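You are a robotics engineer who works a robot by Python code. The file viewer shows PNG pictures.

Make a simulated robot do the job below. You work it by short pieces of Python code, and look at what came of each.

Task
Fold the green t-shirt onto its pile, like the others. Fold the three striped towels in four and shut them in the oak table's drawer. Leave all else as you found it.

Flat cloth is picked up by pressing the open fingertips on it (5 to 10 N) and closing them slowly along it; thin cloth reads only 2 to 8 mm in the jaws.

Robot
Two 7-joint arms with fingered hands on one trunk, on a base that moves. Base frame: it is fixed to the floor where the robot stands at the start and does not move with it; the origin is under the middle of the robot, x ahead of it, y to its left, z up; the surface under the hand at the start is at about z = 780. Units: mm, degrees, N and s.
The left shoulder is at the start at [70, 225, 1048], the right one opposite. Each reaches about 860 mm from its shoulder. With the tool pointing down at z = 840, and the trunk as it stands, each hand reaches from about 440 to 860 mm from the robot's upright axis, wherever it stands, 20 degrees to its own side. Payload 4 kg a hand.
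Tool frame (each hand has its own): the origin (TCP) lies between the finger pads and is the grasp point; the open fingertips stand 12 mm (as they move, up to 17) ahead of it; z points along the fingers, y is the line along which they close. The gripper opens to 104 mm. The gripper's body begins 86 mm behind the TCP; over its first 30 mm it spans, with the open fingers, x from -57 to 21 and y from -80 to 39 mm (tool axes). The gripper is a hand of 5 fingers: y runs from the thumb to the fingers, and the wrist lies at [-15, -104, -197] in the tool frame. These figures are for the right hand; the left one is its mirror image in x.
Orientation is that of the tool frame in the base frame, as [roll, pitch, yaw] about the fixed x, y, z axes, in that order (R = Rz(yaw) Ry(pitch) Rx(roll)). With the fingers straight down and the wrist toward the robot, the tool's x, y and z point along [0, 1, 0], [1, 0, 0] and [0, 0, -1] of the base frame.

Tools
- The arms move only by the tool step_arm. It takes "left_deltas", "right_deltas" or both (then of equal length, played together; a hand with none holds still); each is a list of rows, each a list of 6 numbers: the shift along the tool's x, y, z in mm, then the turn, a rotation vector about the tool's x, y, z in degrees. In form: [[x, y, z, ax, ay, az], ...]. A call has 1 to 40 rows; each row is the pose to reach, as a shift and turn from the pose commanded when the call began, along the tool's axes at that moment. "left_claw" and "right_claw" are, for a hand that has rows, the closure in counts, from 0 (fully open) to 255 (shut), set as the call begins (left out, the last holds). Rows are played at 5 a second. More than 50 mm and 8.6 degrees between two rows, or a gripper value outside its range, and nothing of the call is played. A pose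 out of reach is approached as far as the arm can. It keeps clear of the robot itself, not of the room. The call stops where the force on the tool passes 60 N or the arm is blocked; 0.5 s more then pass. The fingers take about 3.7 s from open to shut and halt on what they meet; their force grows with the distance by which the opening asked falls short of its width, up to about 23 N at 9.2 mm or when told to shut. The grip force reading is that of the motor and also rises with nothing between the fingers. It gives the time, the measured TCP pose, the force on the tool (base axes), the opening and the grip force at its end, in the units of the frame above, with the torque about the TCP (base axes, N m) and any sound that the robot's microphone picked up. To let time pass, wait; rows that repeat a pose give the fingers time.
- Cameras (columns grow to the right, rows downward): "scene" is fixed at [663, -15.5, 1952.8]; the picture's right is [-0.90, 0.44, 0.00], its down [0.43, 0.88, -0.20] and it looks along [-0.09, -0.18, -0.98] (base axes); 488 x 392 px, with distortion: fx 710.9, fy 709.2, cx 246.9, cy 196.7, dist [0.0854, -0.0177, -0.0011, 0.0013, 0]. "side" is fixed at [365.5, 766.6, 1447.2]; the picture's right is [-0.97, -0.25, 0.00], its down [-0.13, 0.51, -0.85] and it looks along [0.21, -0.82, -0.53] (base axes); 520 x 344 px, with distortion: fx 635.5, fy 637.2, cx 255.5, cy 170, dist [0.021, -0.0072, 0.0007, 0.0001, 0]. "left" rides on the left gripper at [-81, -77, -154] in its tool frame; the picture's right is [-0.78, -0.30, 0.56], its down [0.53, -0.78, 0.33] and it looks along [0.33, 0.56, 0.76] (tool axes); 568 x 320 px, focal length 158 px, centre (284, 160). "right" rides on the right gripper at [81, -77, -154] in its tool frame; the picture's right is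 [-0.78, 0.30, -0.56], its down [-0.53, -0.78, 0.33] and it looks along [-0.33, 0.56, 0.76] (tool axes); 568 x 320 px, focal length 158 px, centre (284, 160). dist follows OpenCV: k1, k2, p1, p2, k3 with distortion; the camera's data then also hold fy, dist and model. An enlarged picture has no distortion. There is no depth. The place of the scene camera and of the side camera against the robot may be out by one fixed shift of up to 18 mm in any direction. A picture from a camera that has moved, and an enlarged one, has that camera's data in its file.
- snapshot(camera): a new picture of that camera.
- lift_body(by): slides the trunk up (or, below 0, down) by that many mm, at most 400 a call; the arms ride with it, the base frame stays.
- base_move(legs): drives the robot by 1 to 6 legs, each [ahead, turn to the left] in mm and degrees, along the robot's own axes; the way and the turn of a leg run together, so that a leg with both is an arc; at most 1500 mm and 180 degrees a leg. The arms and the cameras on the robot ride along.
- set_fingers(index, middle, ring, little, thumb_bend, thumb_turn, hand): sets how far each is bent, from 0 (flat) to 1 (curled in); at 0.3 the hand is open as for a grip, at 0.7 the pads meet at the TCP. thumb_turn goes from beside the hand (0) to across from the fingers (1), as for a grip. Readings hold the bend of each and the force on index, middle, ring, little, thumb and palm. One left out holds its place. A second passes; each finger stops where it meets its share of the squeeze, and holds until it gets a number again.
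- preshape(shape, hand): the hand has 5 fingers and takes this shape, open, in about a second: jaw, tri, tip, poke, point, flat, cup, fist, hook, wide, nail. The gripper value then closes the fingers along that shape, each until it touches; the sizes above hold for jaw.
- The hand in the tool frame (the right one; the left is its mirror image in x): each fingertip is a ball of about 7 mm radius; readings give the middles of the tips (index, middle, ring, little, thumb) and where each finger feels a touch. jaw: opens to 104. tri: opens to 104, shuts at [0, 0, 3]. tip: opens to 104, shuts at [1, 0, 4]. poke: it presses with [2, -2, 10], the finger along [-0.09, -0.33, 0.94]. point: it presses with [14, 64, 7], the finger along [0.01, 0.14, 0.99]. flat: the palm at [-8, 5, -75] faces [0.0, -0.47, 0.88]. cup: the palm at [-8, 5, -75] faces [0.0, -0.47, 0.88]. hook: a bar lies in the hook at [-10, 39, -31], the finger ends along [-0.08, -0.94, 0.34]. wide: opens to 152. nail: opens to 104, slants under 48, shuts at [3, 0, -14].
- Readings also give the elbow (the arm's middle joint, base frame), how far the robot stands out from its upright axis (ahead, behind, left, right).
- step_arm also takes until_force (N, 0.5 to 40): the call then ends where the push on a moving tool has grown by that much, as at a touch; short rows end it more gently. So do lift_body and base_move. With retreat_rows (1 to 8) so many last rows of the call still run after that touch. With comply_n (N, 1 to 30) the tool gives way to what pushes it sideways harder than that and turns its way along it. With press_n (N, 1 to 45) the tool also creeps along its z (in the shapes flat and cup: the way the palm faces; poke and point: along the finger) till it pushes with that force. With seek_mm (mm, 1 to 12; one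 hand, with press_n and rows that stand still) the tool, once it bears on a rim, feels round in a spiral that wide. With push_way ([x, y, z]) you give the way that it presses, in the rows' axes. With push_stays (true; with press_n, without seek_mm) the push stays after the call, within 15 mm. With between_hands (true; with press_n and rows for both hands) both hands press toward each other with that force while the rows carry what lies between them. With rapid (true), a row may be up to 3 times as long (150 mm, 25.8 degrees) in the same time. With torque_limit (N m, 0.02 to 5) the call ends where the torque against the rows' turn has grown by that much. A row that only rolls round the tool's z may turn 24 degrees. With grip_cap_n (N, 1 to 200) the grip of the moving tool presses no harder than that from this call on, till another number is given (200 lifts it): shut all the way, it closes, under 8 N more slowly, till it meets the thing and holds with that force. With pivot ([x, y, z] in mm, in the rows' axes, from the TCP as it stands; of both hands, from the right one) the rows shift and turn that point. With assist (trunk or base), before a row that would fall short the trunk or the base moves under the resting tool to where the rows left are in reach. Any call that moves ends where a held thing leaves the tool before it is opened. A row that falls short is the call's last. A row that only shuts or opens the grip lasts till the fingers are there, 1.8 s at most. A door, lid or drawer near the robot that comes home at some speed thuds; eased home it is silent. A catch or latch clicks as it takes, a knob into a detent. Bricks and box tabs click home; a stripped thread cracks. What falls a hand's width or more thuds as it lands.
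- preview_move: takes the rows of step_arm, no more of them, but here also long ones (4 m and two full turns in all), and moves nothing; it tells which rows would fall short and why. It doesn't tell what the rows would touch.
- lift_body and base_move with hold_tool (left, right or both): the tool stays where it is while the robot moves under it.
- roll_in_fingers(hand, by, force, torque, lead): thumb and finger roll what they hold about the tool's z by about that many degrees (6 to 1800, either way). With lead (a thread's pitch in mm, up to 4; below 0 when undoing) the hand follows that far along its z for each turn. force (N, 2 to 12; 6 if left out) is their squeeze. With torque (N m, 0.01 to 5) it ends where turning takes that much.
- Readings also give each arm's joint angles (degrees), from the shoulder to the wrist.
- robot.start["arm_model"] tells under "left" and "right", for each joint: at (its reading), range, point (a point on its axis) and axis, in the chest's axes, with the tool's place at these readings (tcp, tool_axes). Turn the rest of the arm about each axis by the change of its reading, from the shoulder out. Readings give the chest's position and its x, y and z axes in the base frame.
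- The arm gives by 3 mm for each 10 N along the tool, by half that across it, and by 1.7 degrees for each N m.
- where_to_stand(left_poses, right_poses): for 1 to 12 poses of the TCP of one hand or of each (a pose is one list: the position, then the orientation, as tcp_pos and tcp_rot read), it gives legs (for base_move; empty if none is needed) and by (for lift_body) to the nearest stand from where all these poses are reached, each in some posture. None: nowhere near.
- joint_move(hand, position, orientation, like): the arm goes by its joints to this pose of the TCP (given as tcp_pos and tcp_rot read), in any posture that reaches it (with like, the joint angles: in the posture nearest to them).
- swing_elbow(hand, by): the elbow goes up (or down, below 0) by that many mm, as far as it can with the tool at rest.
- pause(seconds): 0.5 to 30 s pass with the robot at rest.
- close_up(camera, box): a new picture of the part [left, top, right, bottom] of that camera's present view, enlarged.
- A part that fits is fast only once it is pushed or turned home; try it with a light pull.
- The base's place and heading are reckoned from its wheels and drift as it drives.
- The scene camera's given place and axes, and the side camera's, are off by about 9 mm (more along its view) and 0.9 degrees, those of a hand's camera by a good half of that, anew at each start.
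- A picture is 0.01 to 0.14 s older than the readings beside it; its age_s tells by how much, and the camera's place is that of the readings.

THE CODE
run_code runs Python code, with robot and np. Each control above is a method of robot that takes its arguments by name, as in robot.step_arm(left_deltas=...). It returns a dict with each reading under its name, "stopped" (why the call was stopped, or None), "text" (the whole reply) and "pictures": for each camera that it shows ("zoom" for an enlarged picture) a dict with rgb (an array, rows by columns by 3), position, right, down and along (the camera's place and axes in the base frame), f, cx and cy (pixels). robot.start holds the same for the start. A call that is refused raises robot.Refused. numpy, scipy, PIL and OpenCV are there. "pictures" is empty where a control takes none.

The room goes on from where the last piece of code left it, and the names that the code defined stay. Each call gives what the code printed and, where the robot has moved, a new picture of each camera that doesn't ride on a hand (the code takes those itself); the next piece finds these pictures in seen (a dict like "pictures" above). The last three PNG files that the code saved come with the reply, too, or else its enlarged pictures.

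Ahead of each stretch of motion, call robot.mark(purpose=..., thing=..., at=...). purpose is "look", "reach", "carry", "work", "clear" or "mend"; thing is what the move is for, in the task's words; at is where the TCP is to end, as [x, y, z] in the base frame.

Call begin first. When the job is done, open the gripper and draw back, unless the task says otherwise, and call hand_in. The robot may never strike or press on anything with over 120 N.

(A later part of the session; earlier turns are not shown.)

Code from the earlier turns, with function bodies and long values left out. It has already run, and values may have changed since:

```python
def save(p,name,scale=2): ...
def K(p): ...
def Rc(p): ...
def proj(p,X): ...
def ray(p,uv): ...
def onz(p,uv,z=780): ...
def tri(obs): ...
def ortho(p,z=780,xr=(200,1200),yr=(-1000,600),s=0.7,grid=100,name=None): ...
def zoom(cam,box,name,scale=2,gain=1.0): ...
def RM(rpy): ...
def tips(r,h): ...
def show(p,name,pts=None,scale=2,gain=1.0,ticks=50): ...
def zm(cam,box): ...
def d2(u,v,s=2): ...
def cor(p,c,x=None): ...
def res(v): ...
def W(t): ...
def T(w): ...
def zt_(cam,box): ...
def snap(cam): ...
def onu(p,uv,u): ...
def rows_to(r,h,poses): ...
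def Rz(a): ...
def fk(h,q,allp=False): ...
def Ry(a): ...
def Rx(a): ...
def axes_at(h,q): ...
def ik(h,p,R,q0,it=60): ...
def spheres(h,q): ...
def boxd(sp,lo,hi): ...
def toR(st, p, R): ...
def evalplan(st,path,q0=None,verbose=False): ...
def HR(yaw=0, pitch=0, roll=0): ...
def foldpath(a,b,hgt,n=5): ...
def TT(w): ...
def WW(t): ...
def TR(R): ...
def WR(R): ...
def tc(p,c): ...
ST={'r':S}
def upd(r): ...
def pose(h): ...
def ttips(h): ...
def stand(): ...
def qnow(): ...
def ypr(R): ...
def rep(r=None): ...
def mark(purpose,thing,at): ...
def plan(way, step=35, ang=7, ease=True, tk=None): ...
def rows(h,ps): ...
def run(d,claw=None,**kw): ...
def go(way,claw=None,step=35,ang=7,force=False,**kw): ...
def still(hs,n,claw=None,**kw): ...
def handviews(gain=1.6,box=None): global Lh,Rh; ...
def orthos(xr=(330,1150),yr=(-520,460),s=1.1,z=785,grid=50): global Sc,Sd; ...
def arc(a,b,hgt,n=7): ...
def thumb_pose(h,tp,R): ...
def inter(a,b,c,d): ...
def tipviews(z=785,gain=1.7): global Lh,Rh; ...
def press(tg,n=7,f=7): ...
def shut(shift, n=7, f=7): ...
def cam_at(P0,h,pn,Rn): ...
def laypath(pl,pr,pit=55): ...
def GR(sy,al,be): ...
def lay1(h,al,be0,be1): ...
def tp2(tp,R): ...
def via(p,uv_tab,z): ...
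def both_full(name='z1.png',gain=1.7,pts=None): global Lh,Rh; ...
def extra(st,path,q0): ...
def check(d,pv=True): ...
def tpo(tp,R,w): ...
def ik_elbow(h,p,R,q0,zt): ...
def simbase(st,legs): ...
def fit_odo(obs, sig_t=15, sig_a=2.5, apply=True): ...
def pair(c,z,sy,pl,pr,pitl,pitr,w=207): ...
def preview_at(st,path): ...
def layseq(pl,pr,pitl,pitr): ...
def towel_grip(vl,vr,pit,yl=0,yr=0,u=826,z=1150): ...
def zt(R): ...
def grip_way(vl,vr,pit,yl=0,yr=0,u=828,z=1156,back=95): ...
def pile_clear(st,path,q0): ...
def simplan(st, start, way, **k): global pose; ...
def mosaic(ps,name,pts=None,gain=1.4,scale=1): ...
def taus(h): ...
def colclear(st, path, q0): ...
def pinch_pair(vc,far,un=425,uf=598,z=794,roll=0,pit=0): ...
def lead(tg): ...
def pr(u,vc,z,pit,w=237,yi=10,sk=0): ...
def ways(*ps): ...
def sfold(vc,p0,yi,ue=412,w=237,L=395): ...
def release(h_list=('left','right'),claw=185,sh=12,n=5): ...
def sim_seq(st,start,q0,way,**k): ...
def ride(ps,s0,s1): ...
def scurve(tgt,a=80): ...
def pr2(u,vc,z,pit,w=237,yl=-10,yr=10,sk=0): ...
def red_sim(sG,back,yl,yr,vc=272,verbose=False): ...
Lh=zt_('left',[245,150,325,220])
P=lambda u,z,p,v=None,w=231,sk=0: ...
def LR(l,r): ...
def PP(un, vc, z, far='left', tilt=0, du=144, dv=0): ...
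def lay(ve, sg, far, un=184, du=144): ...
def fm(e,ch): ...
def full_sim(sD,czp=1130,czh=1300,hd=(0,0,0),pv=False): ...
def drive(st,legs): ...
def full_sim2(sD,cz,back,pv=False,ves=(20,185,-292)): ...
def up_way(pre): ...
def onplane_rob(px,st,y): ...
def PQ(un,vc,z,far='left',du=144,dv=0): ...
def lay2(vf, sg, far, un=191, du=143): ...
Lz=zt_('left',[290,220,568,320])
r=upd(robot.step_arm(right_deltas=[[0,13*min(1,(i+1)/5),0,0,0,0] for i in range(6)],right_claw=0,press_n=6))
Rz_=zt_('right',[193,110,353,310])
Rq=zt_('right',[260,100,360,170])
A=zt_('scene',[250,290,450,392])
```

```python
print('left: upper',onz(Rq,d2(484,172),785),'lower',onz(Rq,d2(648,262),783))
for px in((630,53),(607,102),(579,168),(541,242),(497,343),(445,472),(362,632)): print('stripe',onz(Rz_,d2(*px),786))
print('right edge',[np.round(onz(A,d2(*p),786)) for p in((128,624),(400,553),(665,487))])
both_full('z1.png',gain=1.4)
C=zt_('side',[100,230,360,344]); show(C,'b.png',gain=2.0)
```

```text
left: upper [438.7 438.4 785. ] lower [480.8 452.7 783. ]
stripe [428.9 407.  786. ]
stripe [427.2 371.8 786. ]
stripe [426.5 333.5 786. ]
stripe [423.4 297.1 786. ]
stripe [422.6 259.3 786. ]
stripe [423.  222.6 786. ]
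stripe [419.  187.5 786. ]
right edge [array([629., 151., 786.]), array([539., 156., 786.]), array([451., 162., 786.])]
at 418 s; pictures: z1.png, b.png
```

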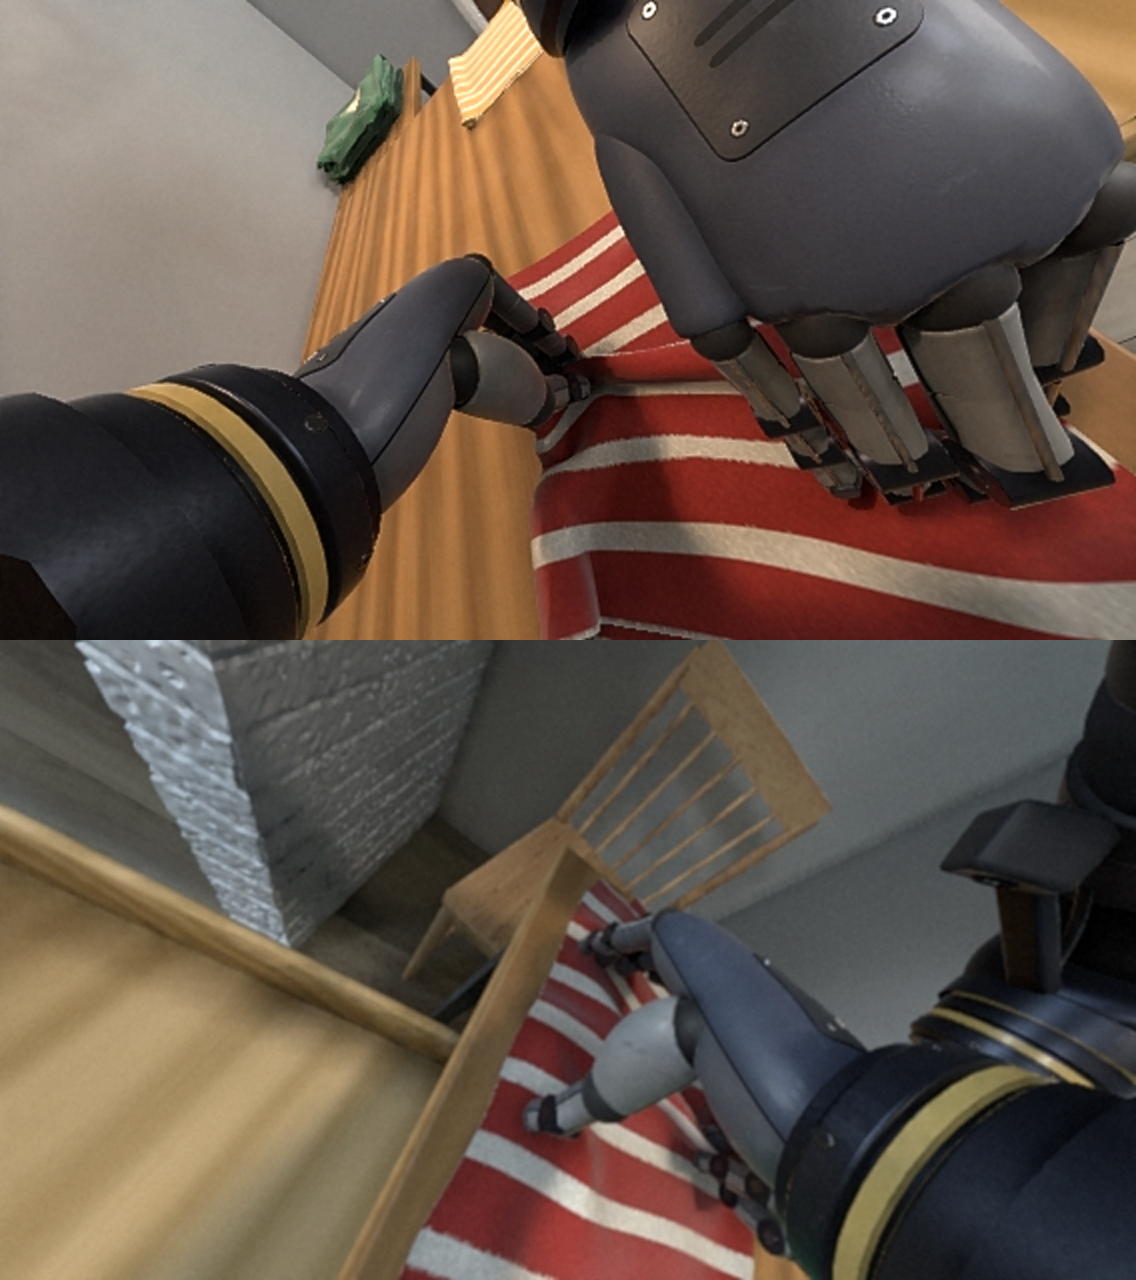

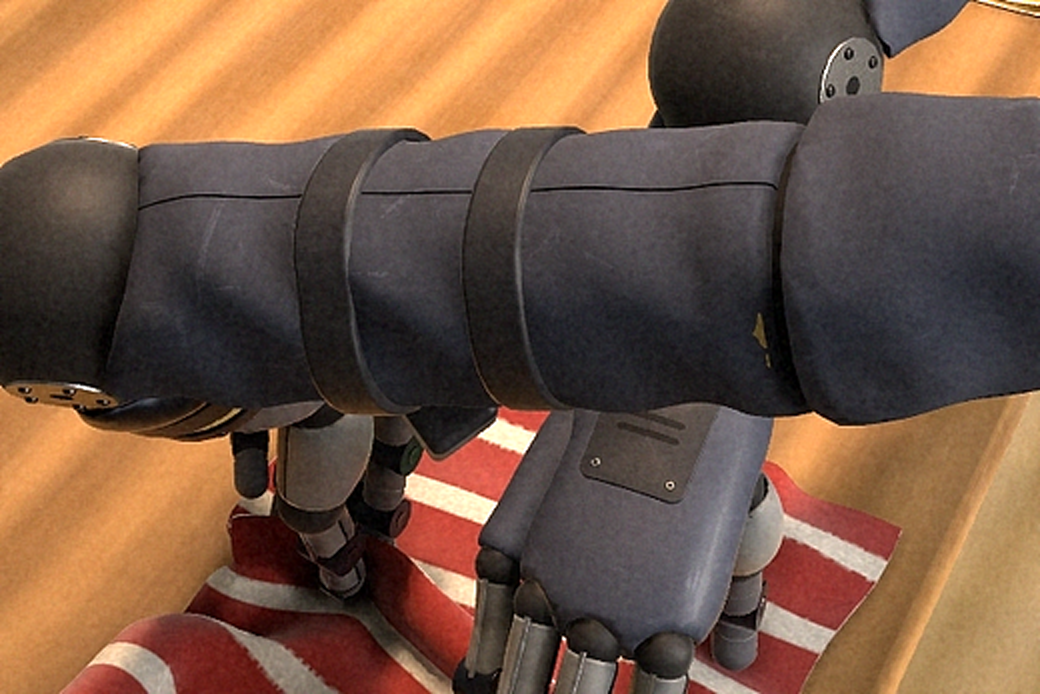

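```python
for px in((541,242),(600,268),(650,298)): print('4th stripe',onz(Rz_,d2(*px),787))
Rn=HR(84,1.2)
mark('mend','red striped towel',[465,295,793])
r=go({'right':[([452,301,806],HR(88,1.2)),([462,297,812],Rn)]},claw=143,step=4)
print(ST['r']['right_width'])
Rz_=zt_('right',[193,110,353,310]); show(Rz_,'z2.png',ttips('right')*[1,1,0]+[0,0,786],gain=1.7)
```

```text
4th stripe [423.1 296.7 787. ]
4th stripe [449.2 299.6 787. ]
4th stripe [474.7 299.4 787. ]
rows 8 err,jm,aa,body,towel,wall,table [  0.1   3.9  14.2 113.3 346.4 449.8  46.4] chimney [189. 189. 189. 189. 189. 189. 189. 189.] Lelbow end [ 300.8  315.2 1074.4]
['every row is in reach']
t 420.9 stopped None stand [  16.   -69.6   12.3 1201.6]
left [581.2 265.7 798.8] [-89.7   1.2   0. ] F [-1.0, -0.7, 3.1] w 0.0 g 22.9 ff [0.0, 0.0, 0.0, 0.0, 0.0, 0.0] elb [ 300.8  316.5 1074. ]
right [461.2 297.  809.8] [84.1  0.9 -0.2] F [-2.0, -0.9, -0.9] w 44.4 g 0.0 ff [0.0, 0.1, 0.0, 0.0, 0.0, 0.0] elb [ 386.9 -104.  1077. ]
44.4
at 421 s; pictures: scene, side, z2.png
```

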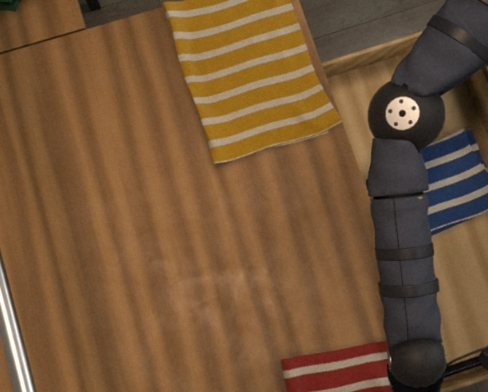

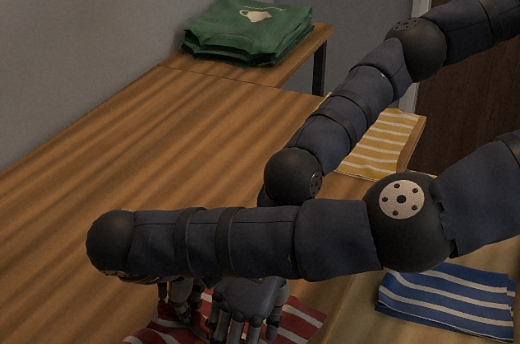

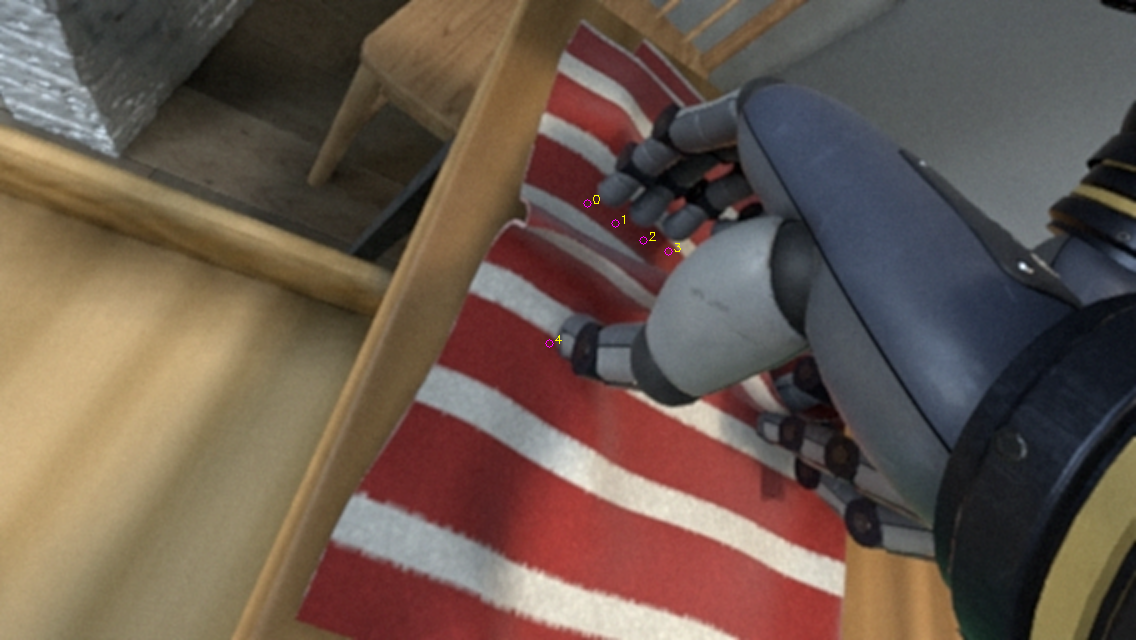

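```python
print('left: upper',onz(Rz_,d2(583,19),785),'lower',onz(Rz_,d2(644,39),783),'right',onz(Rz_,d2(296,620),785))
tg={'right':(np.array([462,299,797.]),Rn)}
r=go({'right':[tg['right']]},step=8)
r=press(tg,n=4,f=8)
r=shut({'right':-4},n=9,f=8)
Rz_=zt_('right',[193,110,353,310]); show(Rz_,'z2.png',gain=1.7)
both_full('z1.png',gain=1.4)
```

```text
left: upper [429.9 424.5 785. ] lower [469.2 442.2 783. ] right [409.6 182.3 785. ]
rows 2 err,jm,aa,body,towel,wall,table [  0.    5.3  21.4 115.8 346.6 449.4  48.4] chimney [189. 189.] Lelbow end [ 301.   316.6 1073.8]
['every row is in reach']
t 421.8 stopped None stand [  16.1  -69.9   12.3 1201.6]
left [581.3 265.4 798.8] [-89.7   1.1   0. ] F [-1.2, -0.7, 3.0] w 0.0 g 22.7 ff [0.0, 0.0, 0.0, 0.0, 0.0, 0.1] elb [ 300.8  316.5 1074. ]
right [462.2 299.4 797.5] [84.2  1.5  0.3] F [-1.7, -2.9, -1.6] w 44.4 g 0.1 ff [0.0, 0.0, 0.0, 0.0, 0.0, 0.0] elb [ 379.   -99.3 1070. ]
t 423.2 stopped None stand [  15.4  -70.5   12.3 1201.7]
left [580.8 264.9 799.1] [-89.7   1.1   0. ] F [-0.2, -0.5, 2.4] w 0.0 g 23.1 ff [0.0, 0.0, 0.1, 0.1, 0.0, 0.1] elb [ 300.8  316.5 1074. ]
right [461.3 299.3 793.7] [84.   0.8 -0.1] F [-0.9, -1.6, 6.8] w 46.0 g 0.1 ff [0.0, 0.1, 0.1, 0.1, 0.0, 0.1] elb [ 376.2  -94.7 1069. ]
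t 427.6 stopped None stand [  15.4  -70.3   12.3 1201.7]
left [580.9 265.1 799.3] [-89.7   1.1   0. ] F [-0.2, 0.2, 2.1] w 0.0 g 23.4 ff [0.0, 0.0, 0.0, 0.0, 0.1, 0.1] elb [ 300.8  316.5 1074. ]
right [461.3 296.2 793.1] [84.1  1.2 -0.2] F [-0.1, 0.3, 7.4] w 0.0 g 23.1 ff [0.0, 0.1, 0.0, 0.0, 0.0, 0.0] elb [ 379.2 -100.3 1067. ]
at 428 s; pictures: scene, side, z2.png, z1.png
```

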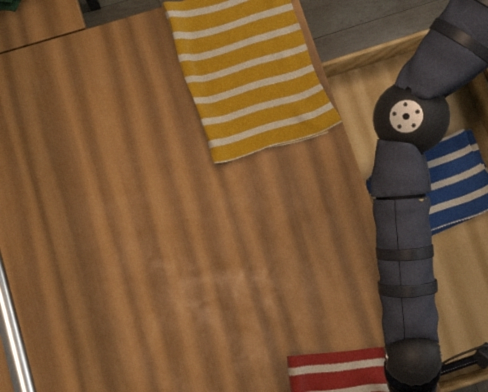

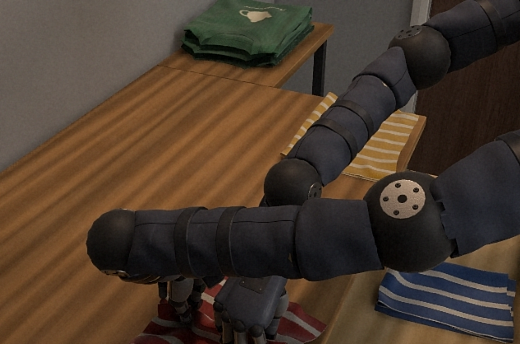

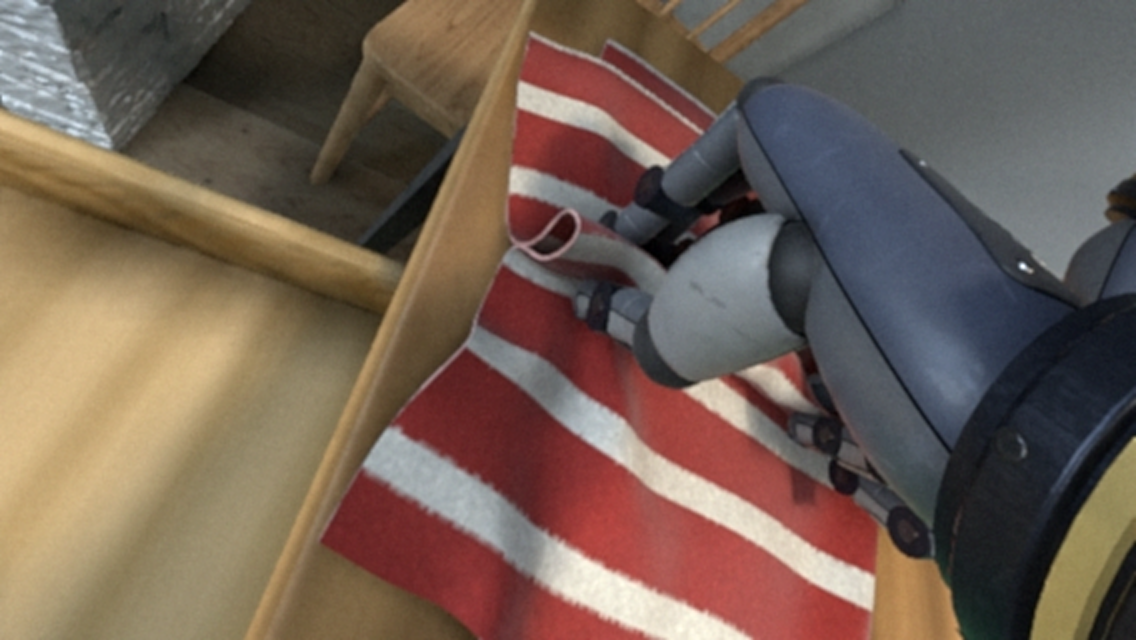

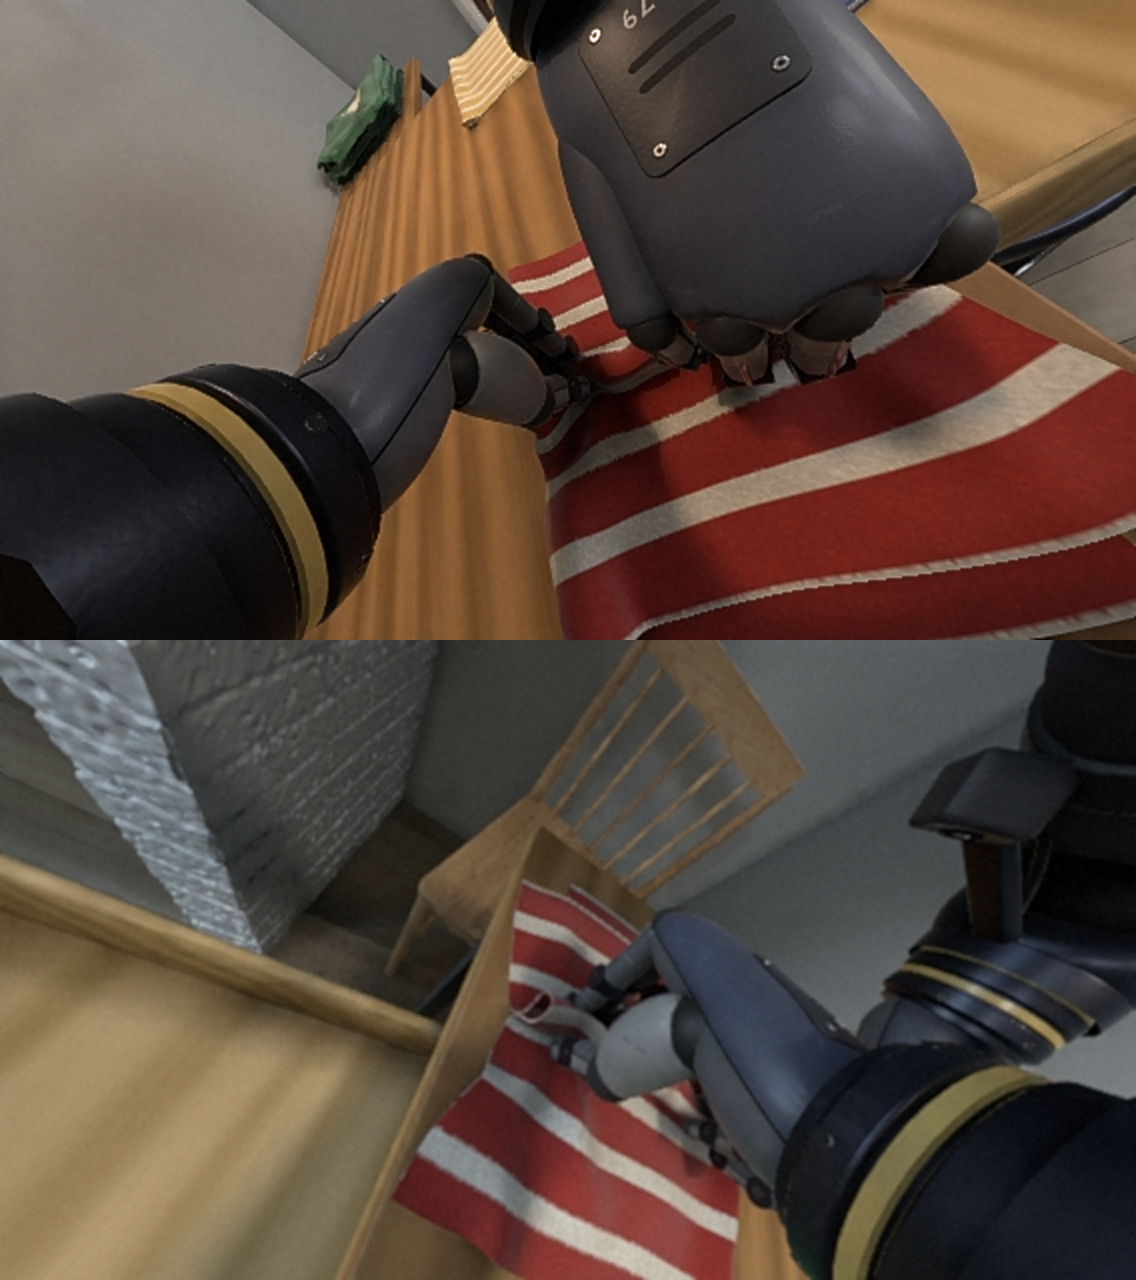

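```python
print('left: upper',onz(Rz_,d2(531,33),785),'lower',onz(Rz_,d2(608,40),783),'right',onz(Rz_,d2(322,541),785))
def PR(un,vc,z,tilt=0,du=122,dl=12):
    # left far; the near (right) hand holds dl deeper on the cloth
    o=PP(un,vc,z,'left',tilt,du); p,R=o['right']; o['right']=(p+dl*R[:,2],R); return o
mark('work','red striped towel',[490,255,962])
w1=PR(458,272,852); w1['right']=(w1['right'][0]+[0,10,0],HR(87,0))
r=go(ways(w1),step=16)
both_full('z1.png',gain=1.4)
```

```text
left: upper [404.3 379.9 785. ] lower [440.9 406.1 783. ] right [404.4 200.4 785. ]
rows 4 err,jm,aa,body,towel,wall,table [  0.    6.8  34.7 119.5 303.5 449.8  54.7] chimney [181. 174. 167. 163.] Lelbow end [ 288.5  345.8 1089.9]
['every row is in reach']
t 429.1 stopped None stand [  16.3  -69.4   12.3 1202.3]
left [579.8 273.5 850.8] [-90.1   0.1  -0.1] F [-0.5, 0.2, 0.5] w 0.0 g 22.9 ff [0.0, 0.0, 0.0, 0.0, 0.0, 0.1] elb [ 289.3  348.  1092. ]
right [457.8 280.8 834.9] [86.6 -0.3  0. ] F [-2.8, -0.1, -3.0] w 0.0 g 22.9 ff [0.1, 0.0, 0.0, 0.1, 0.0, 0.1] elb [ 402.3 -122.7 1087. ]
at 429 s; pictures: scene, side, z1.png
```

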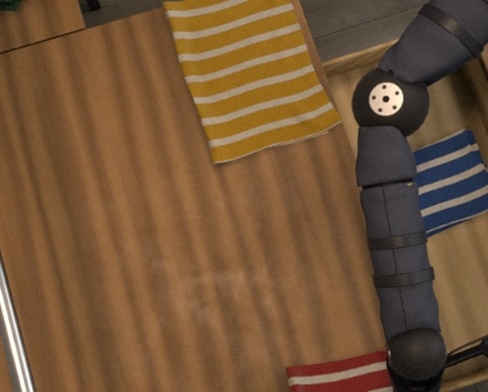

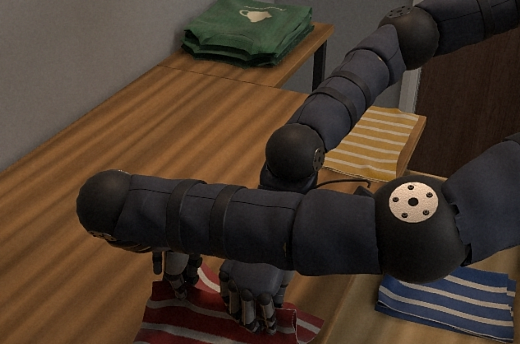

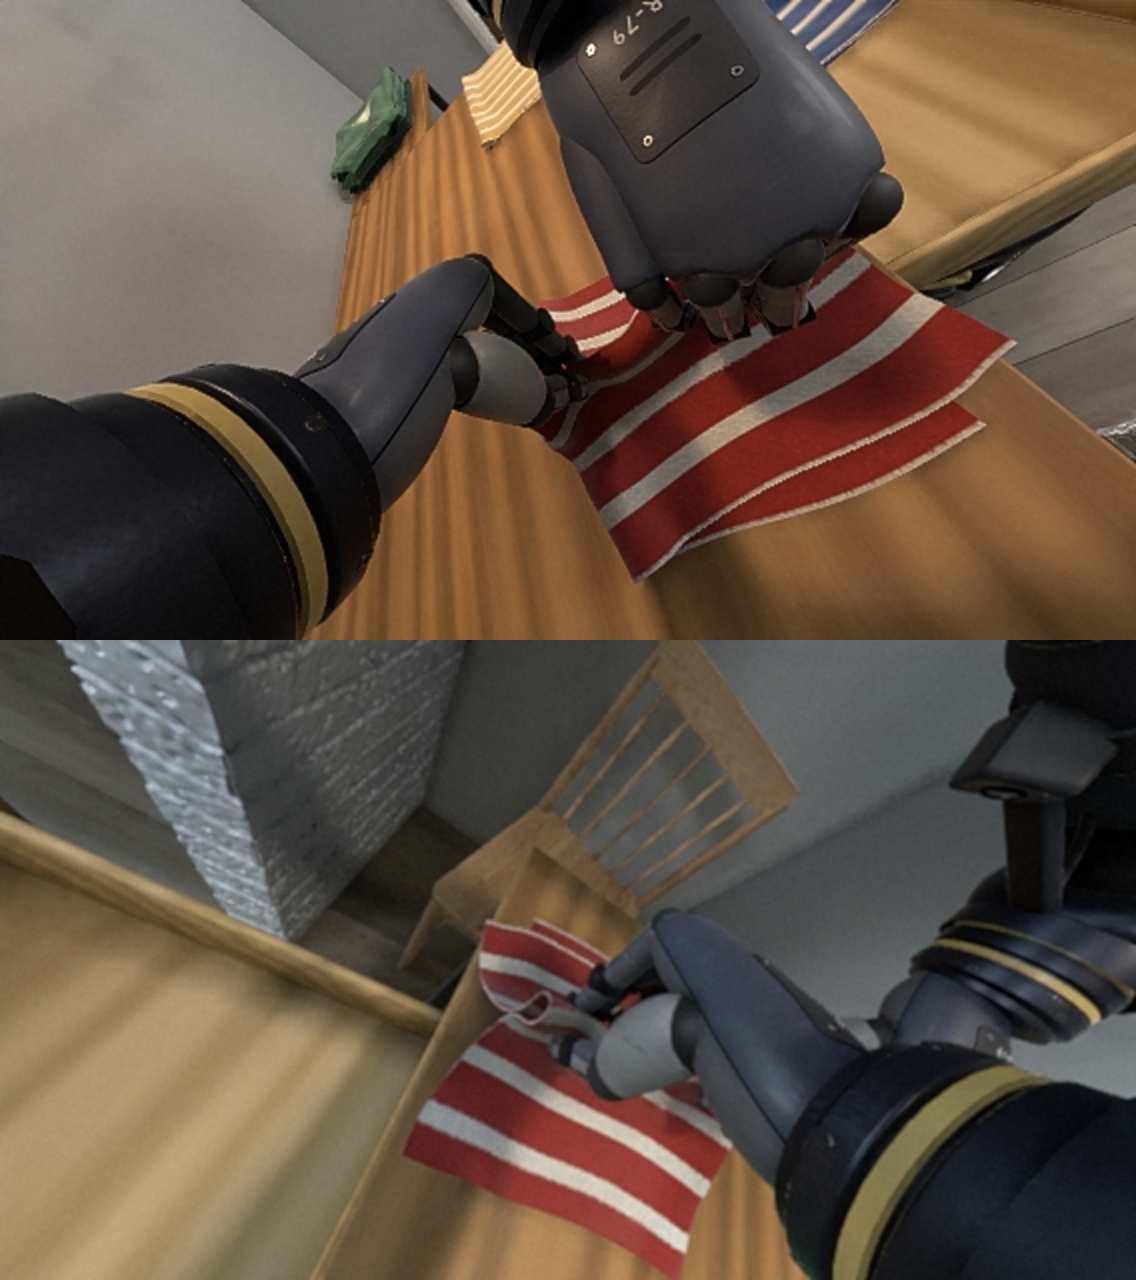

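```python
r=go(ways(PR(458,270,925,dl=17),PR(440,255,962,dl=20)),step=28)
mark('carry','red striped towel',[305,210,962])
r=upd(robot.base_move(legs=[[-200,0]])); rep(r)
C=zt_('side',[300,130,520,344]); show(C,'b.png',np.vstack([ttips('left')[[0,4]],ttips('right')[[0,4]]]),gain=1.8)
both_full('z1.png',gain=1.4)
```

```text
rows 5 err,jm,aa,body,towel,wall,table [  0.   11.5  42.5 134.7 244.7 449.7 107.3] chimney [156. 151. 147. 137. 126.] Lelbow end [ 269.2  388.5 1129. ]
['every row is in reach']
t 430.8 stopped None stand [  16.8  -69.3   12.3 1202.4]
left [562.2 254.8 961.9] [-90.1   0.1  -0.1] F [-1.5, -0.9, -1.5] w 0.0 g 23.4 ff [0.1, 0.0, 0.1, 0.0, 0.1, 0.0] elb [ 269.8  385.2 1122. ]
right [440.6 254.5 941.6] [90.1  0.1 -0.1] F [-1.1, 0.3, -1.6] w 0.0 g 22.8 ff [0.0, 0.0, 0.0, 0.0, 0.0, 0.0] elb [ 436.1 -160.5 1138. ]
t 433.1 stopped None stand [-182.8 -112.2   12.4 1202.5]
left [362.4 213.2 963. ] [-90.    0.1   0. ] F [-0.6, 0.8, 2.5] w 0.0 g 22.9 ff [0.0, 0.1, 0.1, 0.0, 0.0, 0.0] elb [  71.   343.1 1122. ]
right [241.1 213.1 942.6] [90.3  0.1 -0.2] F [-0.6, 0.7, -2.1] w 0.0 g 23.1 ff [0.0, 0.1, 0.0, 0.1, 0.0, 0.1] elb [ 238.2 -201.5 1138. ]
at 434 s; pictures: scene, side, b.png, z1.png
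```

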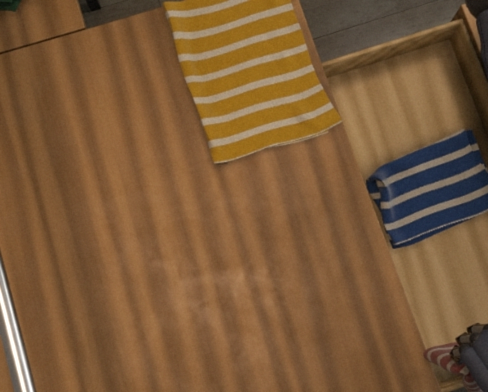

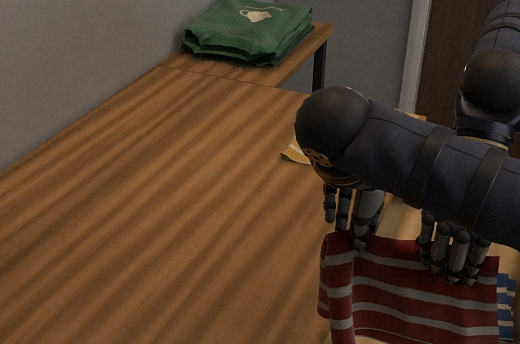

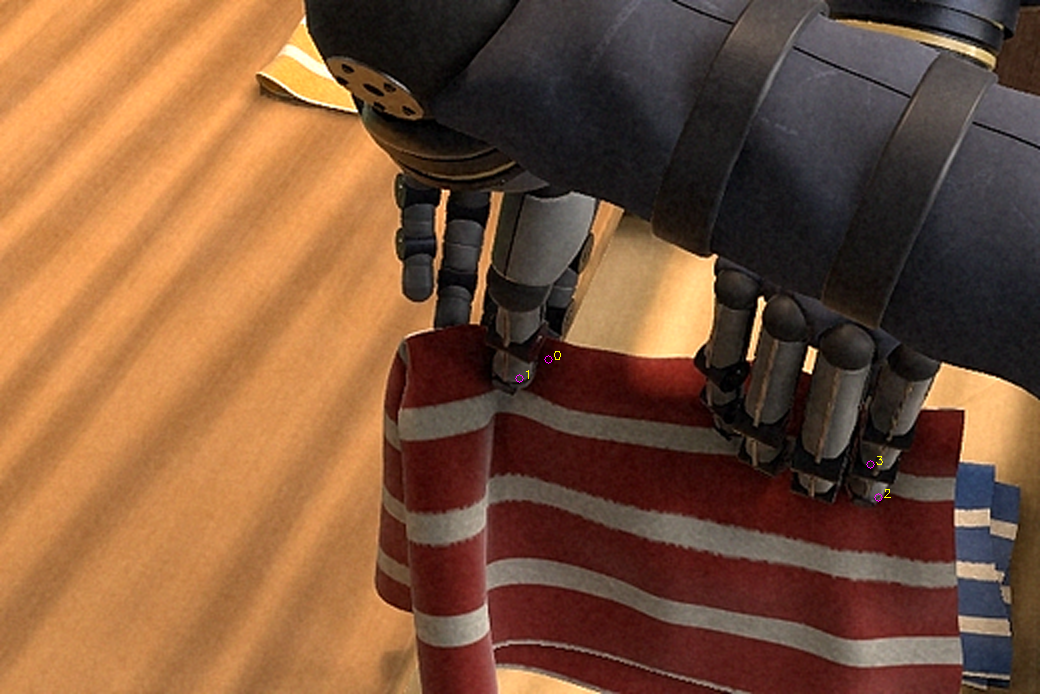

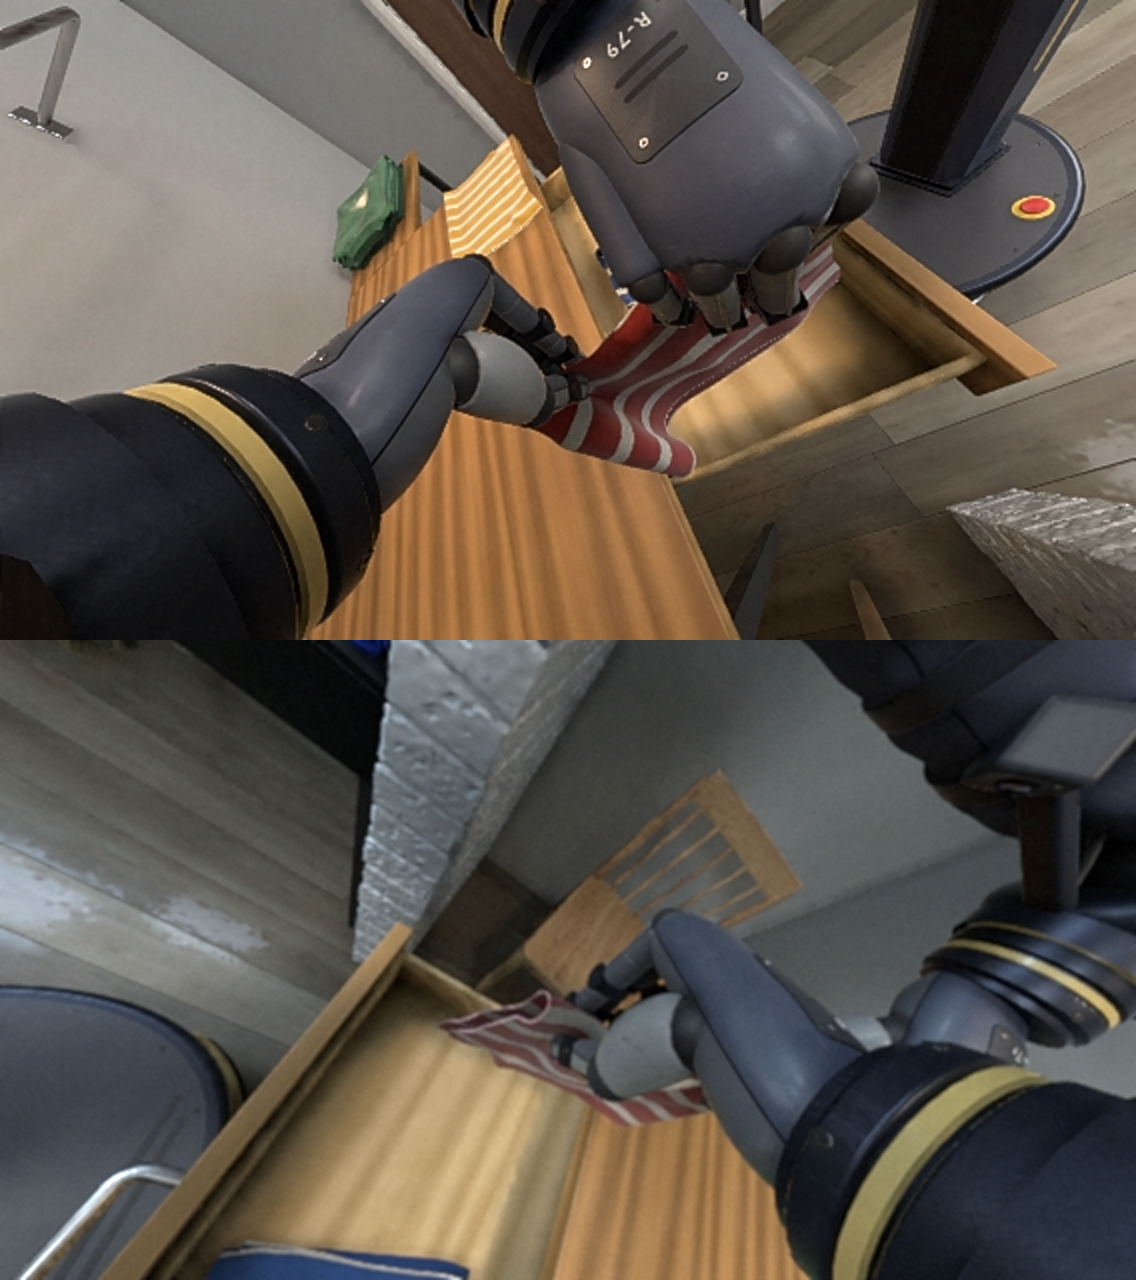

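```python
def PL(un,v,z,tilt,dv,dz,du=122):
    o=PP(un,v,z,'left',tilt,du); p,R=o['right']; o['right']=(p+[0,dv,dz],R); return o
mark('carry','red striped towel',[264,80,710])
w=ways(PL(208,228,910,0,0,-20),PL(202,228,858,0,0,-20),PL(202,200,818,6,3,-19),PL(202,142,762,17,9,-16),PL(202,94,724,27,17,-7),PL(202,72,710,31,20,0))
r=go(w,step=22)
A=zt_('scene',[320,170,488,392]); C=zt_('side',[300,190,520,344])
show(A,'a.png',gain=1.5); show(C,'b.png',gain=1.8)
both_full('z1.png',gain=1.4)
```

```text
rows 17 err,jm,aa,body,towel,wall,table [  0.   14.3  41.1 131.5 438.3 677.7  25. ] chimney [ 83.  71.  70.  77.  92. 112. 139. 172. 205.] Lelbow end [  99.1  230.4 1032.2]
['every row is in reach']
t 437.8 stopped None stand [-181.1 -112.2   12.4 1202.5]
left [324.7  71.8 708.9] [-89.9 -31.2  -0.2] F [-0.8, -1.0, 0.1] w 0.0 g 23.0 ff [0.0, 0.1, 0.0, 0.1, 0.0, 0.0] elb [  97.6  229.  1026. ]
right [202.9  91.4 709.7] [90.1 30.9  0. ] F [-1.5, -1.0, 0.0] w 0.0 g 22.9 ff [0.0, 0.0, 0.0, 0.0, 0.1, 0.0] elb [ 208.6 -342.5 1018. ]
at 438 s; pictures: scene, side, a.png, b.png, z1.png
```

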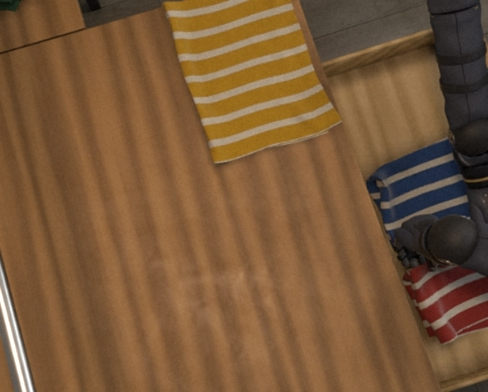

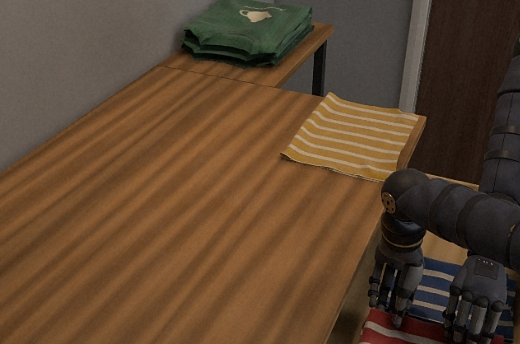

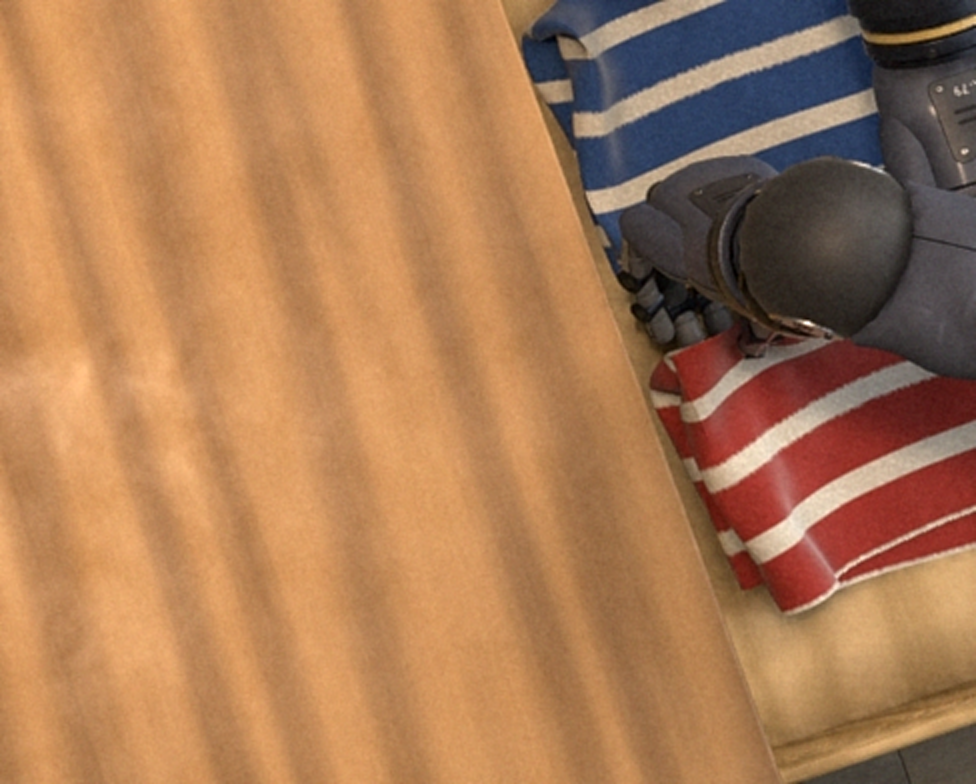

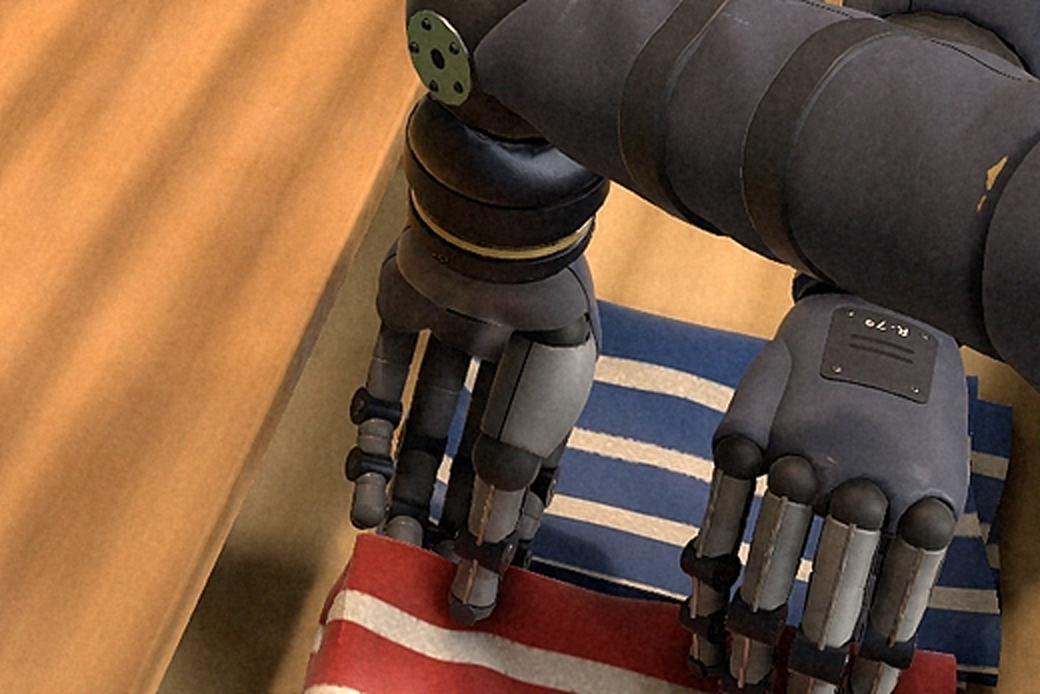

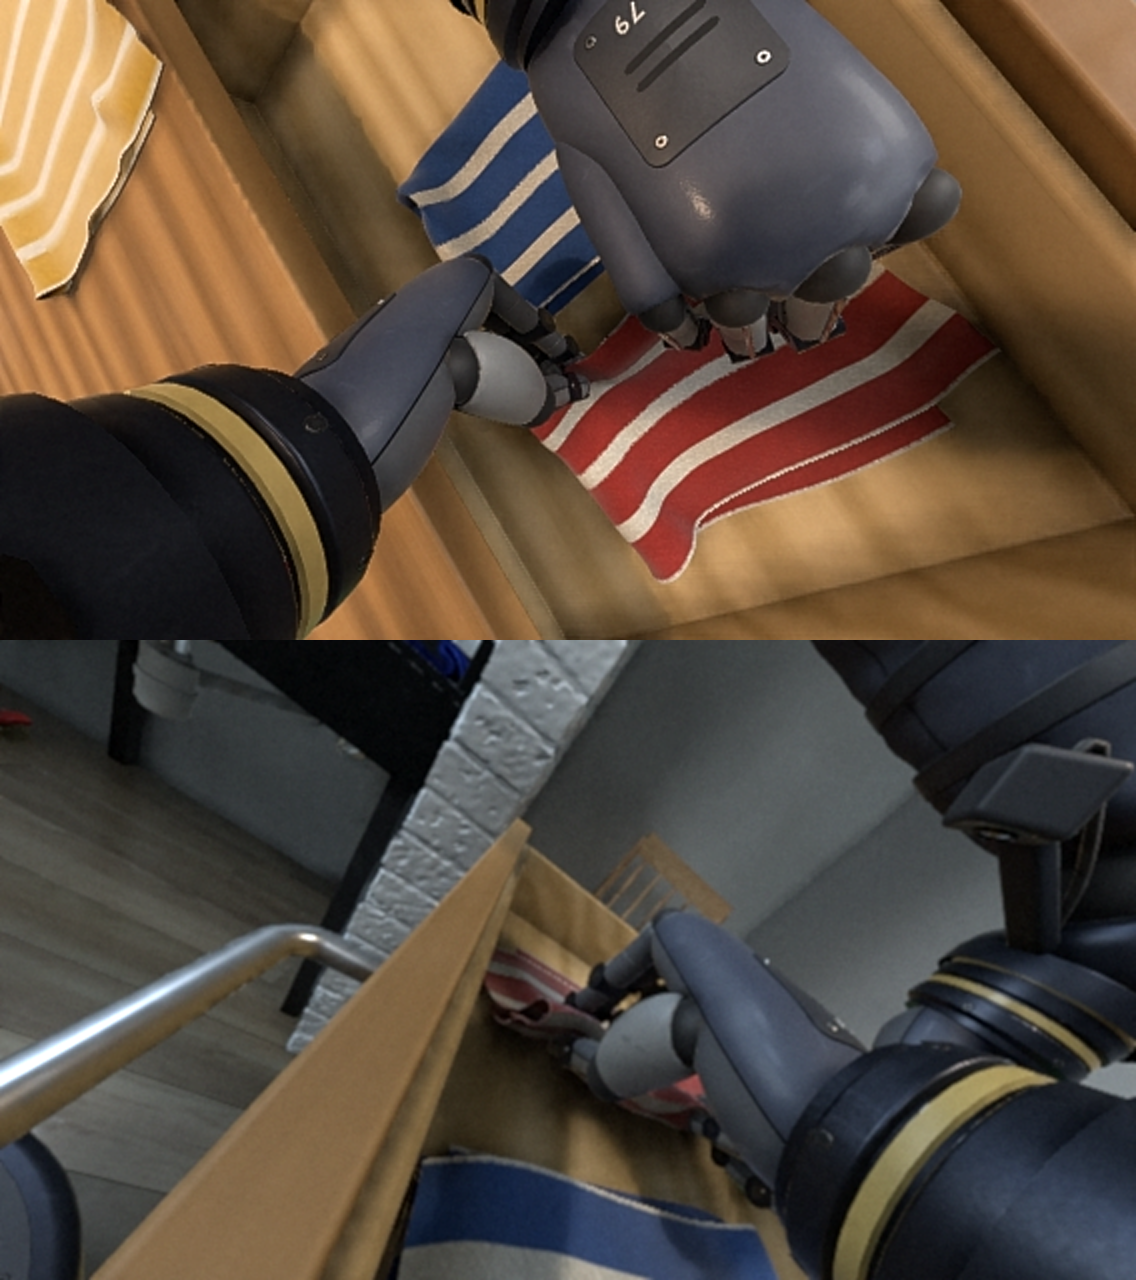

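```python
print(pose('left'),pose('right'),stand())
```

```text
(array([324.7,  71.8, 708.9]), array([[ 1. , -0. , -0. ],
       [ 0. , -0.9,  0.5],
       [-0. , -0.5, -0.9]])) (array([202.9,  91.4, 709.7]), array([[-1. , -0. , -0. ],
       [-0. ,  0.9,  0.5],
       [-0. ,  0.5, -0.9]])) (np.float64(-181.13584508085202), np.float64(-112.2245896856822), np.float64(12.411259118726333), np.float64(1202.5))
at 438 s; pictures: none, as the robot has not moved
```

```python
orthos(xr=(60,720),yr=(-520,340),s=1.2,z=700)
both_full()
rep()
print(ttips('left'),ttips('right'))
```

```text
t 437.8 stopped None stand [-181.1 -112.2   12.4 1202.5]
left [324.7  71.8 708.9] [-89.9 -31.2  -0.2] F [-0.8, -1.0, 0.1] w 0.0 g 23.0 ff [0.0, 0.1, 0.0, 0.1, 0.0, 0.0] elb [  97.6  229.  1026. ]
right [202.9  91.4 709.7] [90.1 30.9  0. ] F [-1.5, -1.0, 0.0] w 0.0 g 22.9 ff [0.0, 0.0, 0.0, 0.0, 0.1, 0.0] elb [ 208.6 -342.5 1018. ]
[[318.9  71.1 703.4]
 [335.7  72.8 704.3]
 [352.1  71.8 708.8]
 [366.5  64.  718.3]
 [325.1  83.6 711.2]] [[197.3  92.5 706.6]
 [213.6  92.4 706. ]
 [231.1  91.8 710.6]
 [246.2  86.5 720.9]
 [202.5  78.8 699.5]]
at 438 s; pictures: o1.png, o2.png, z1.png
```

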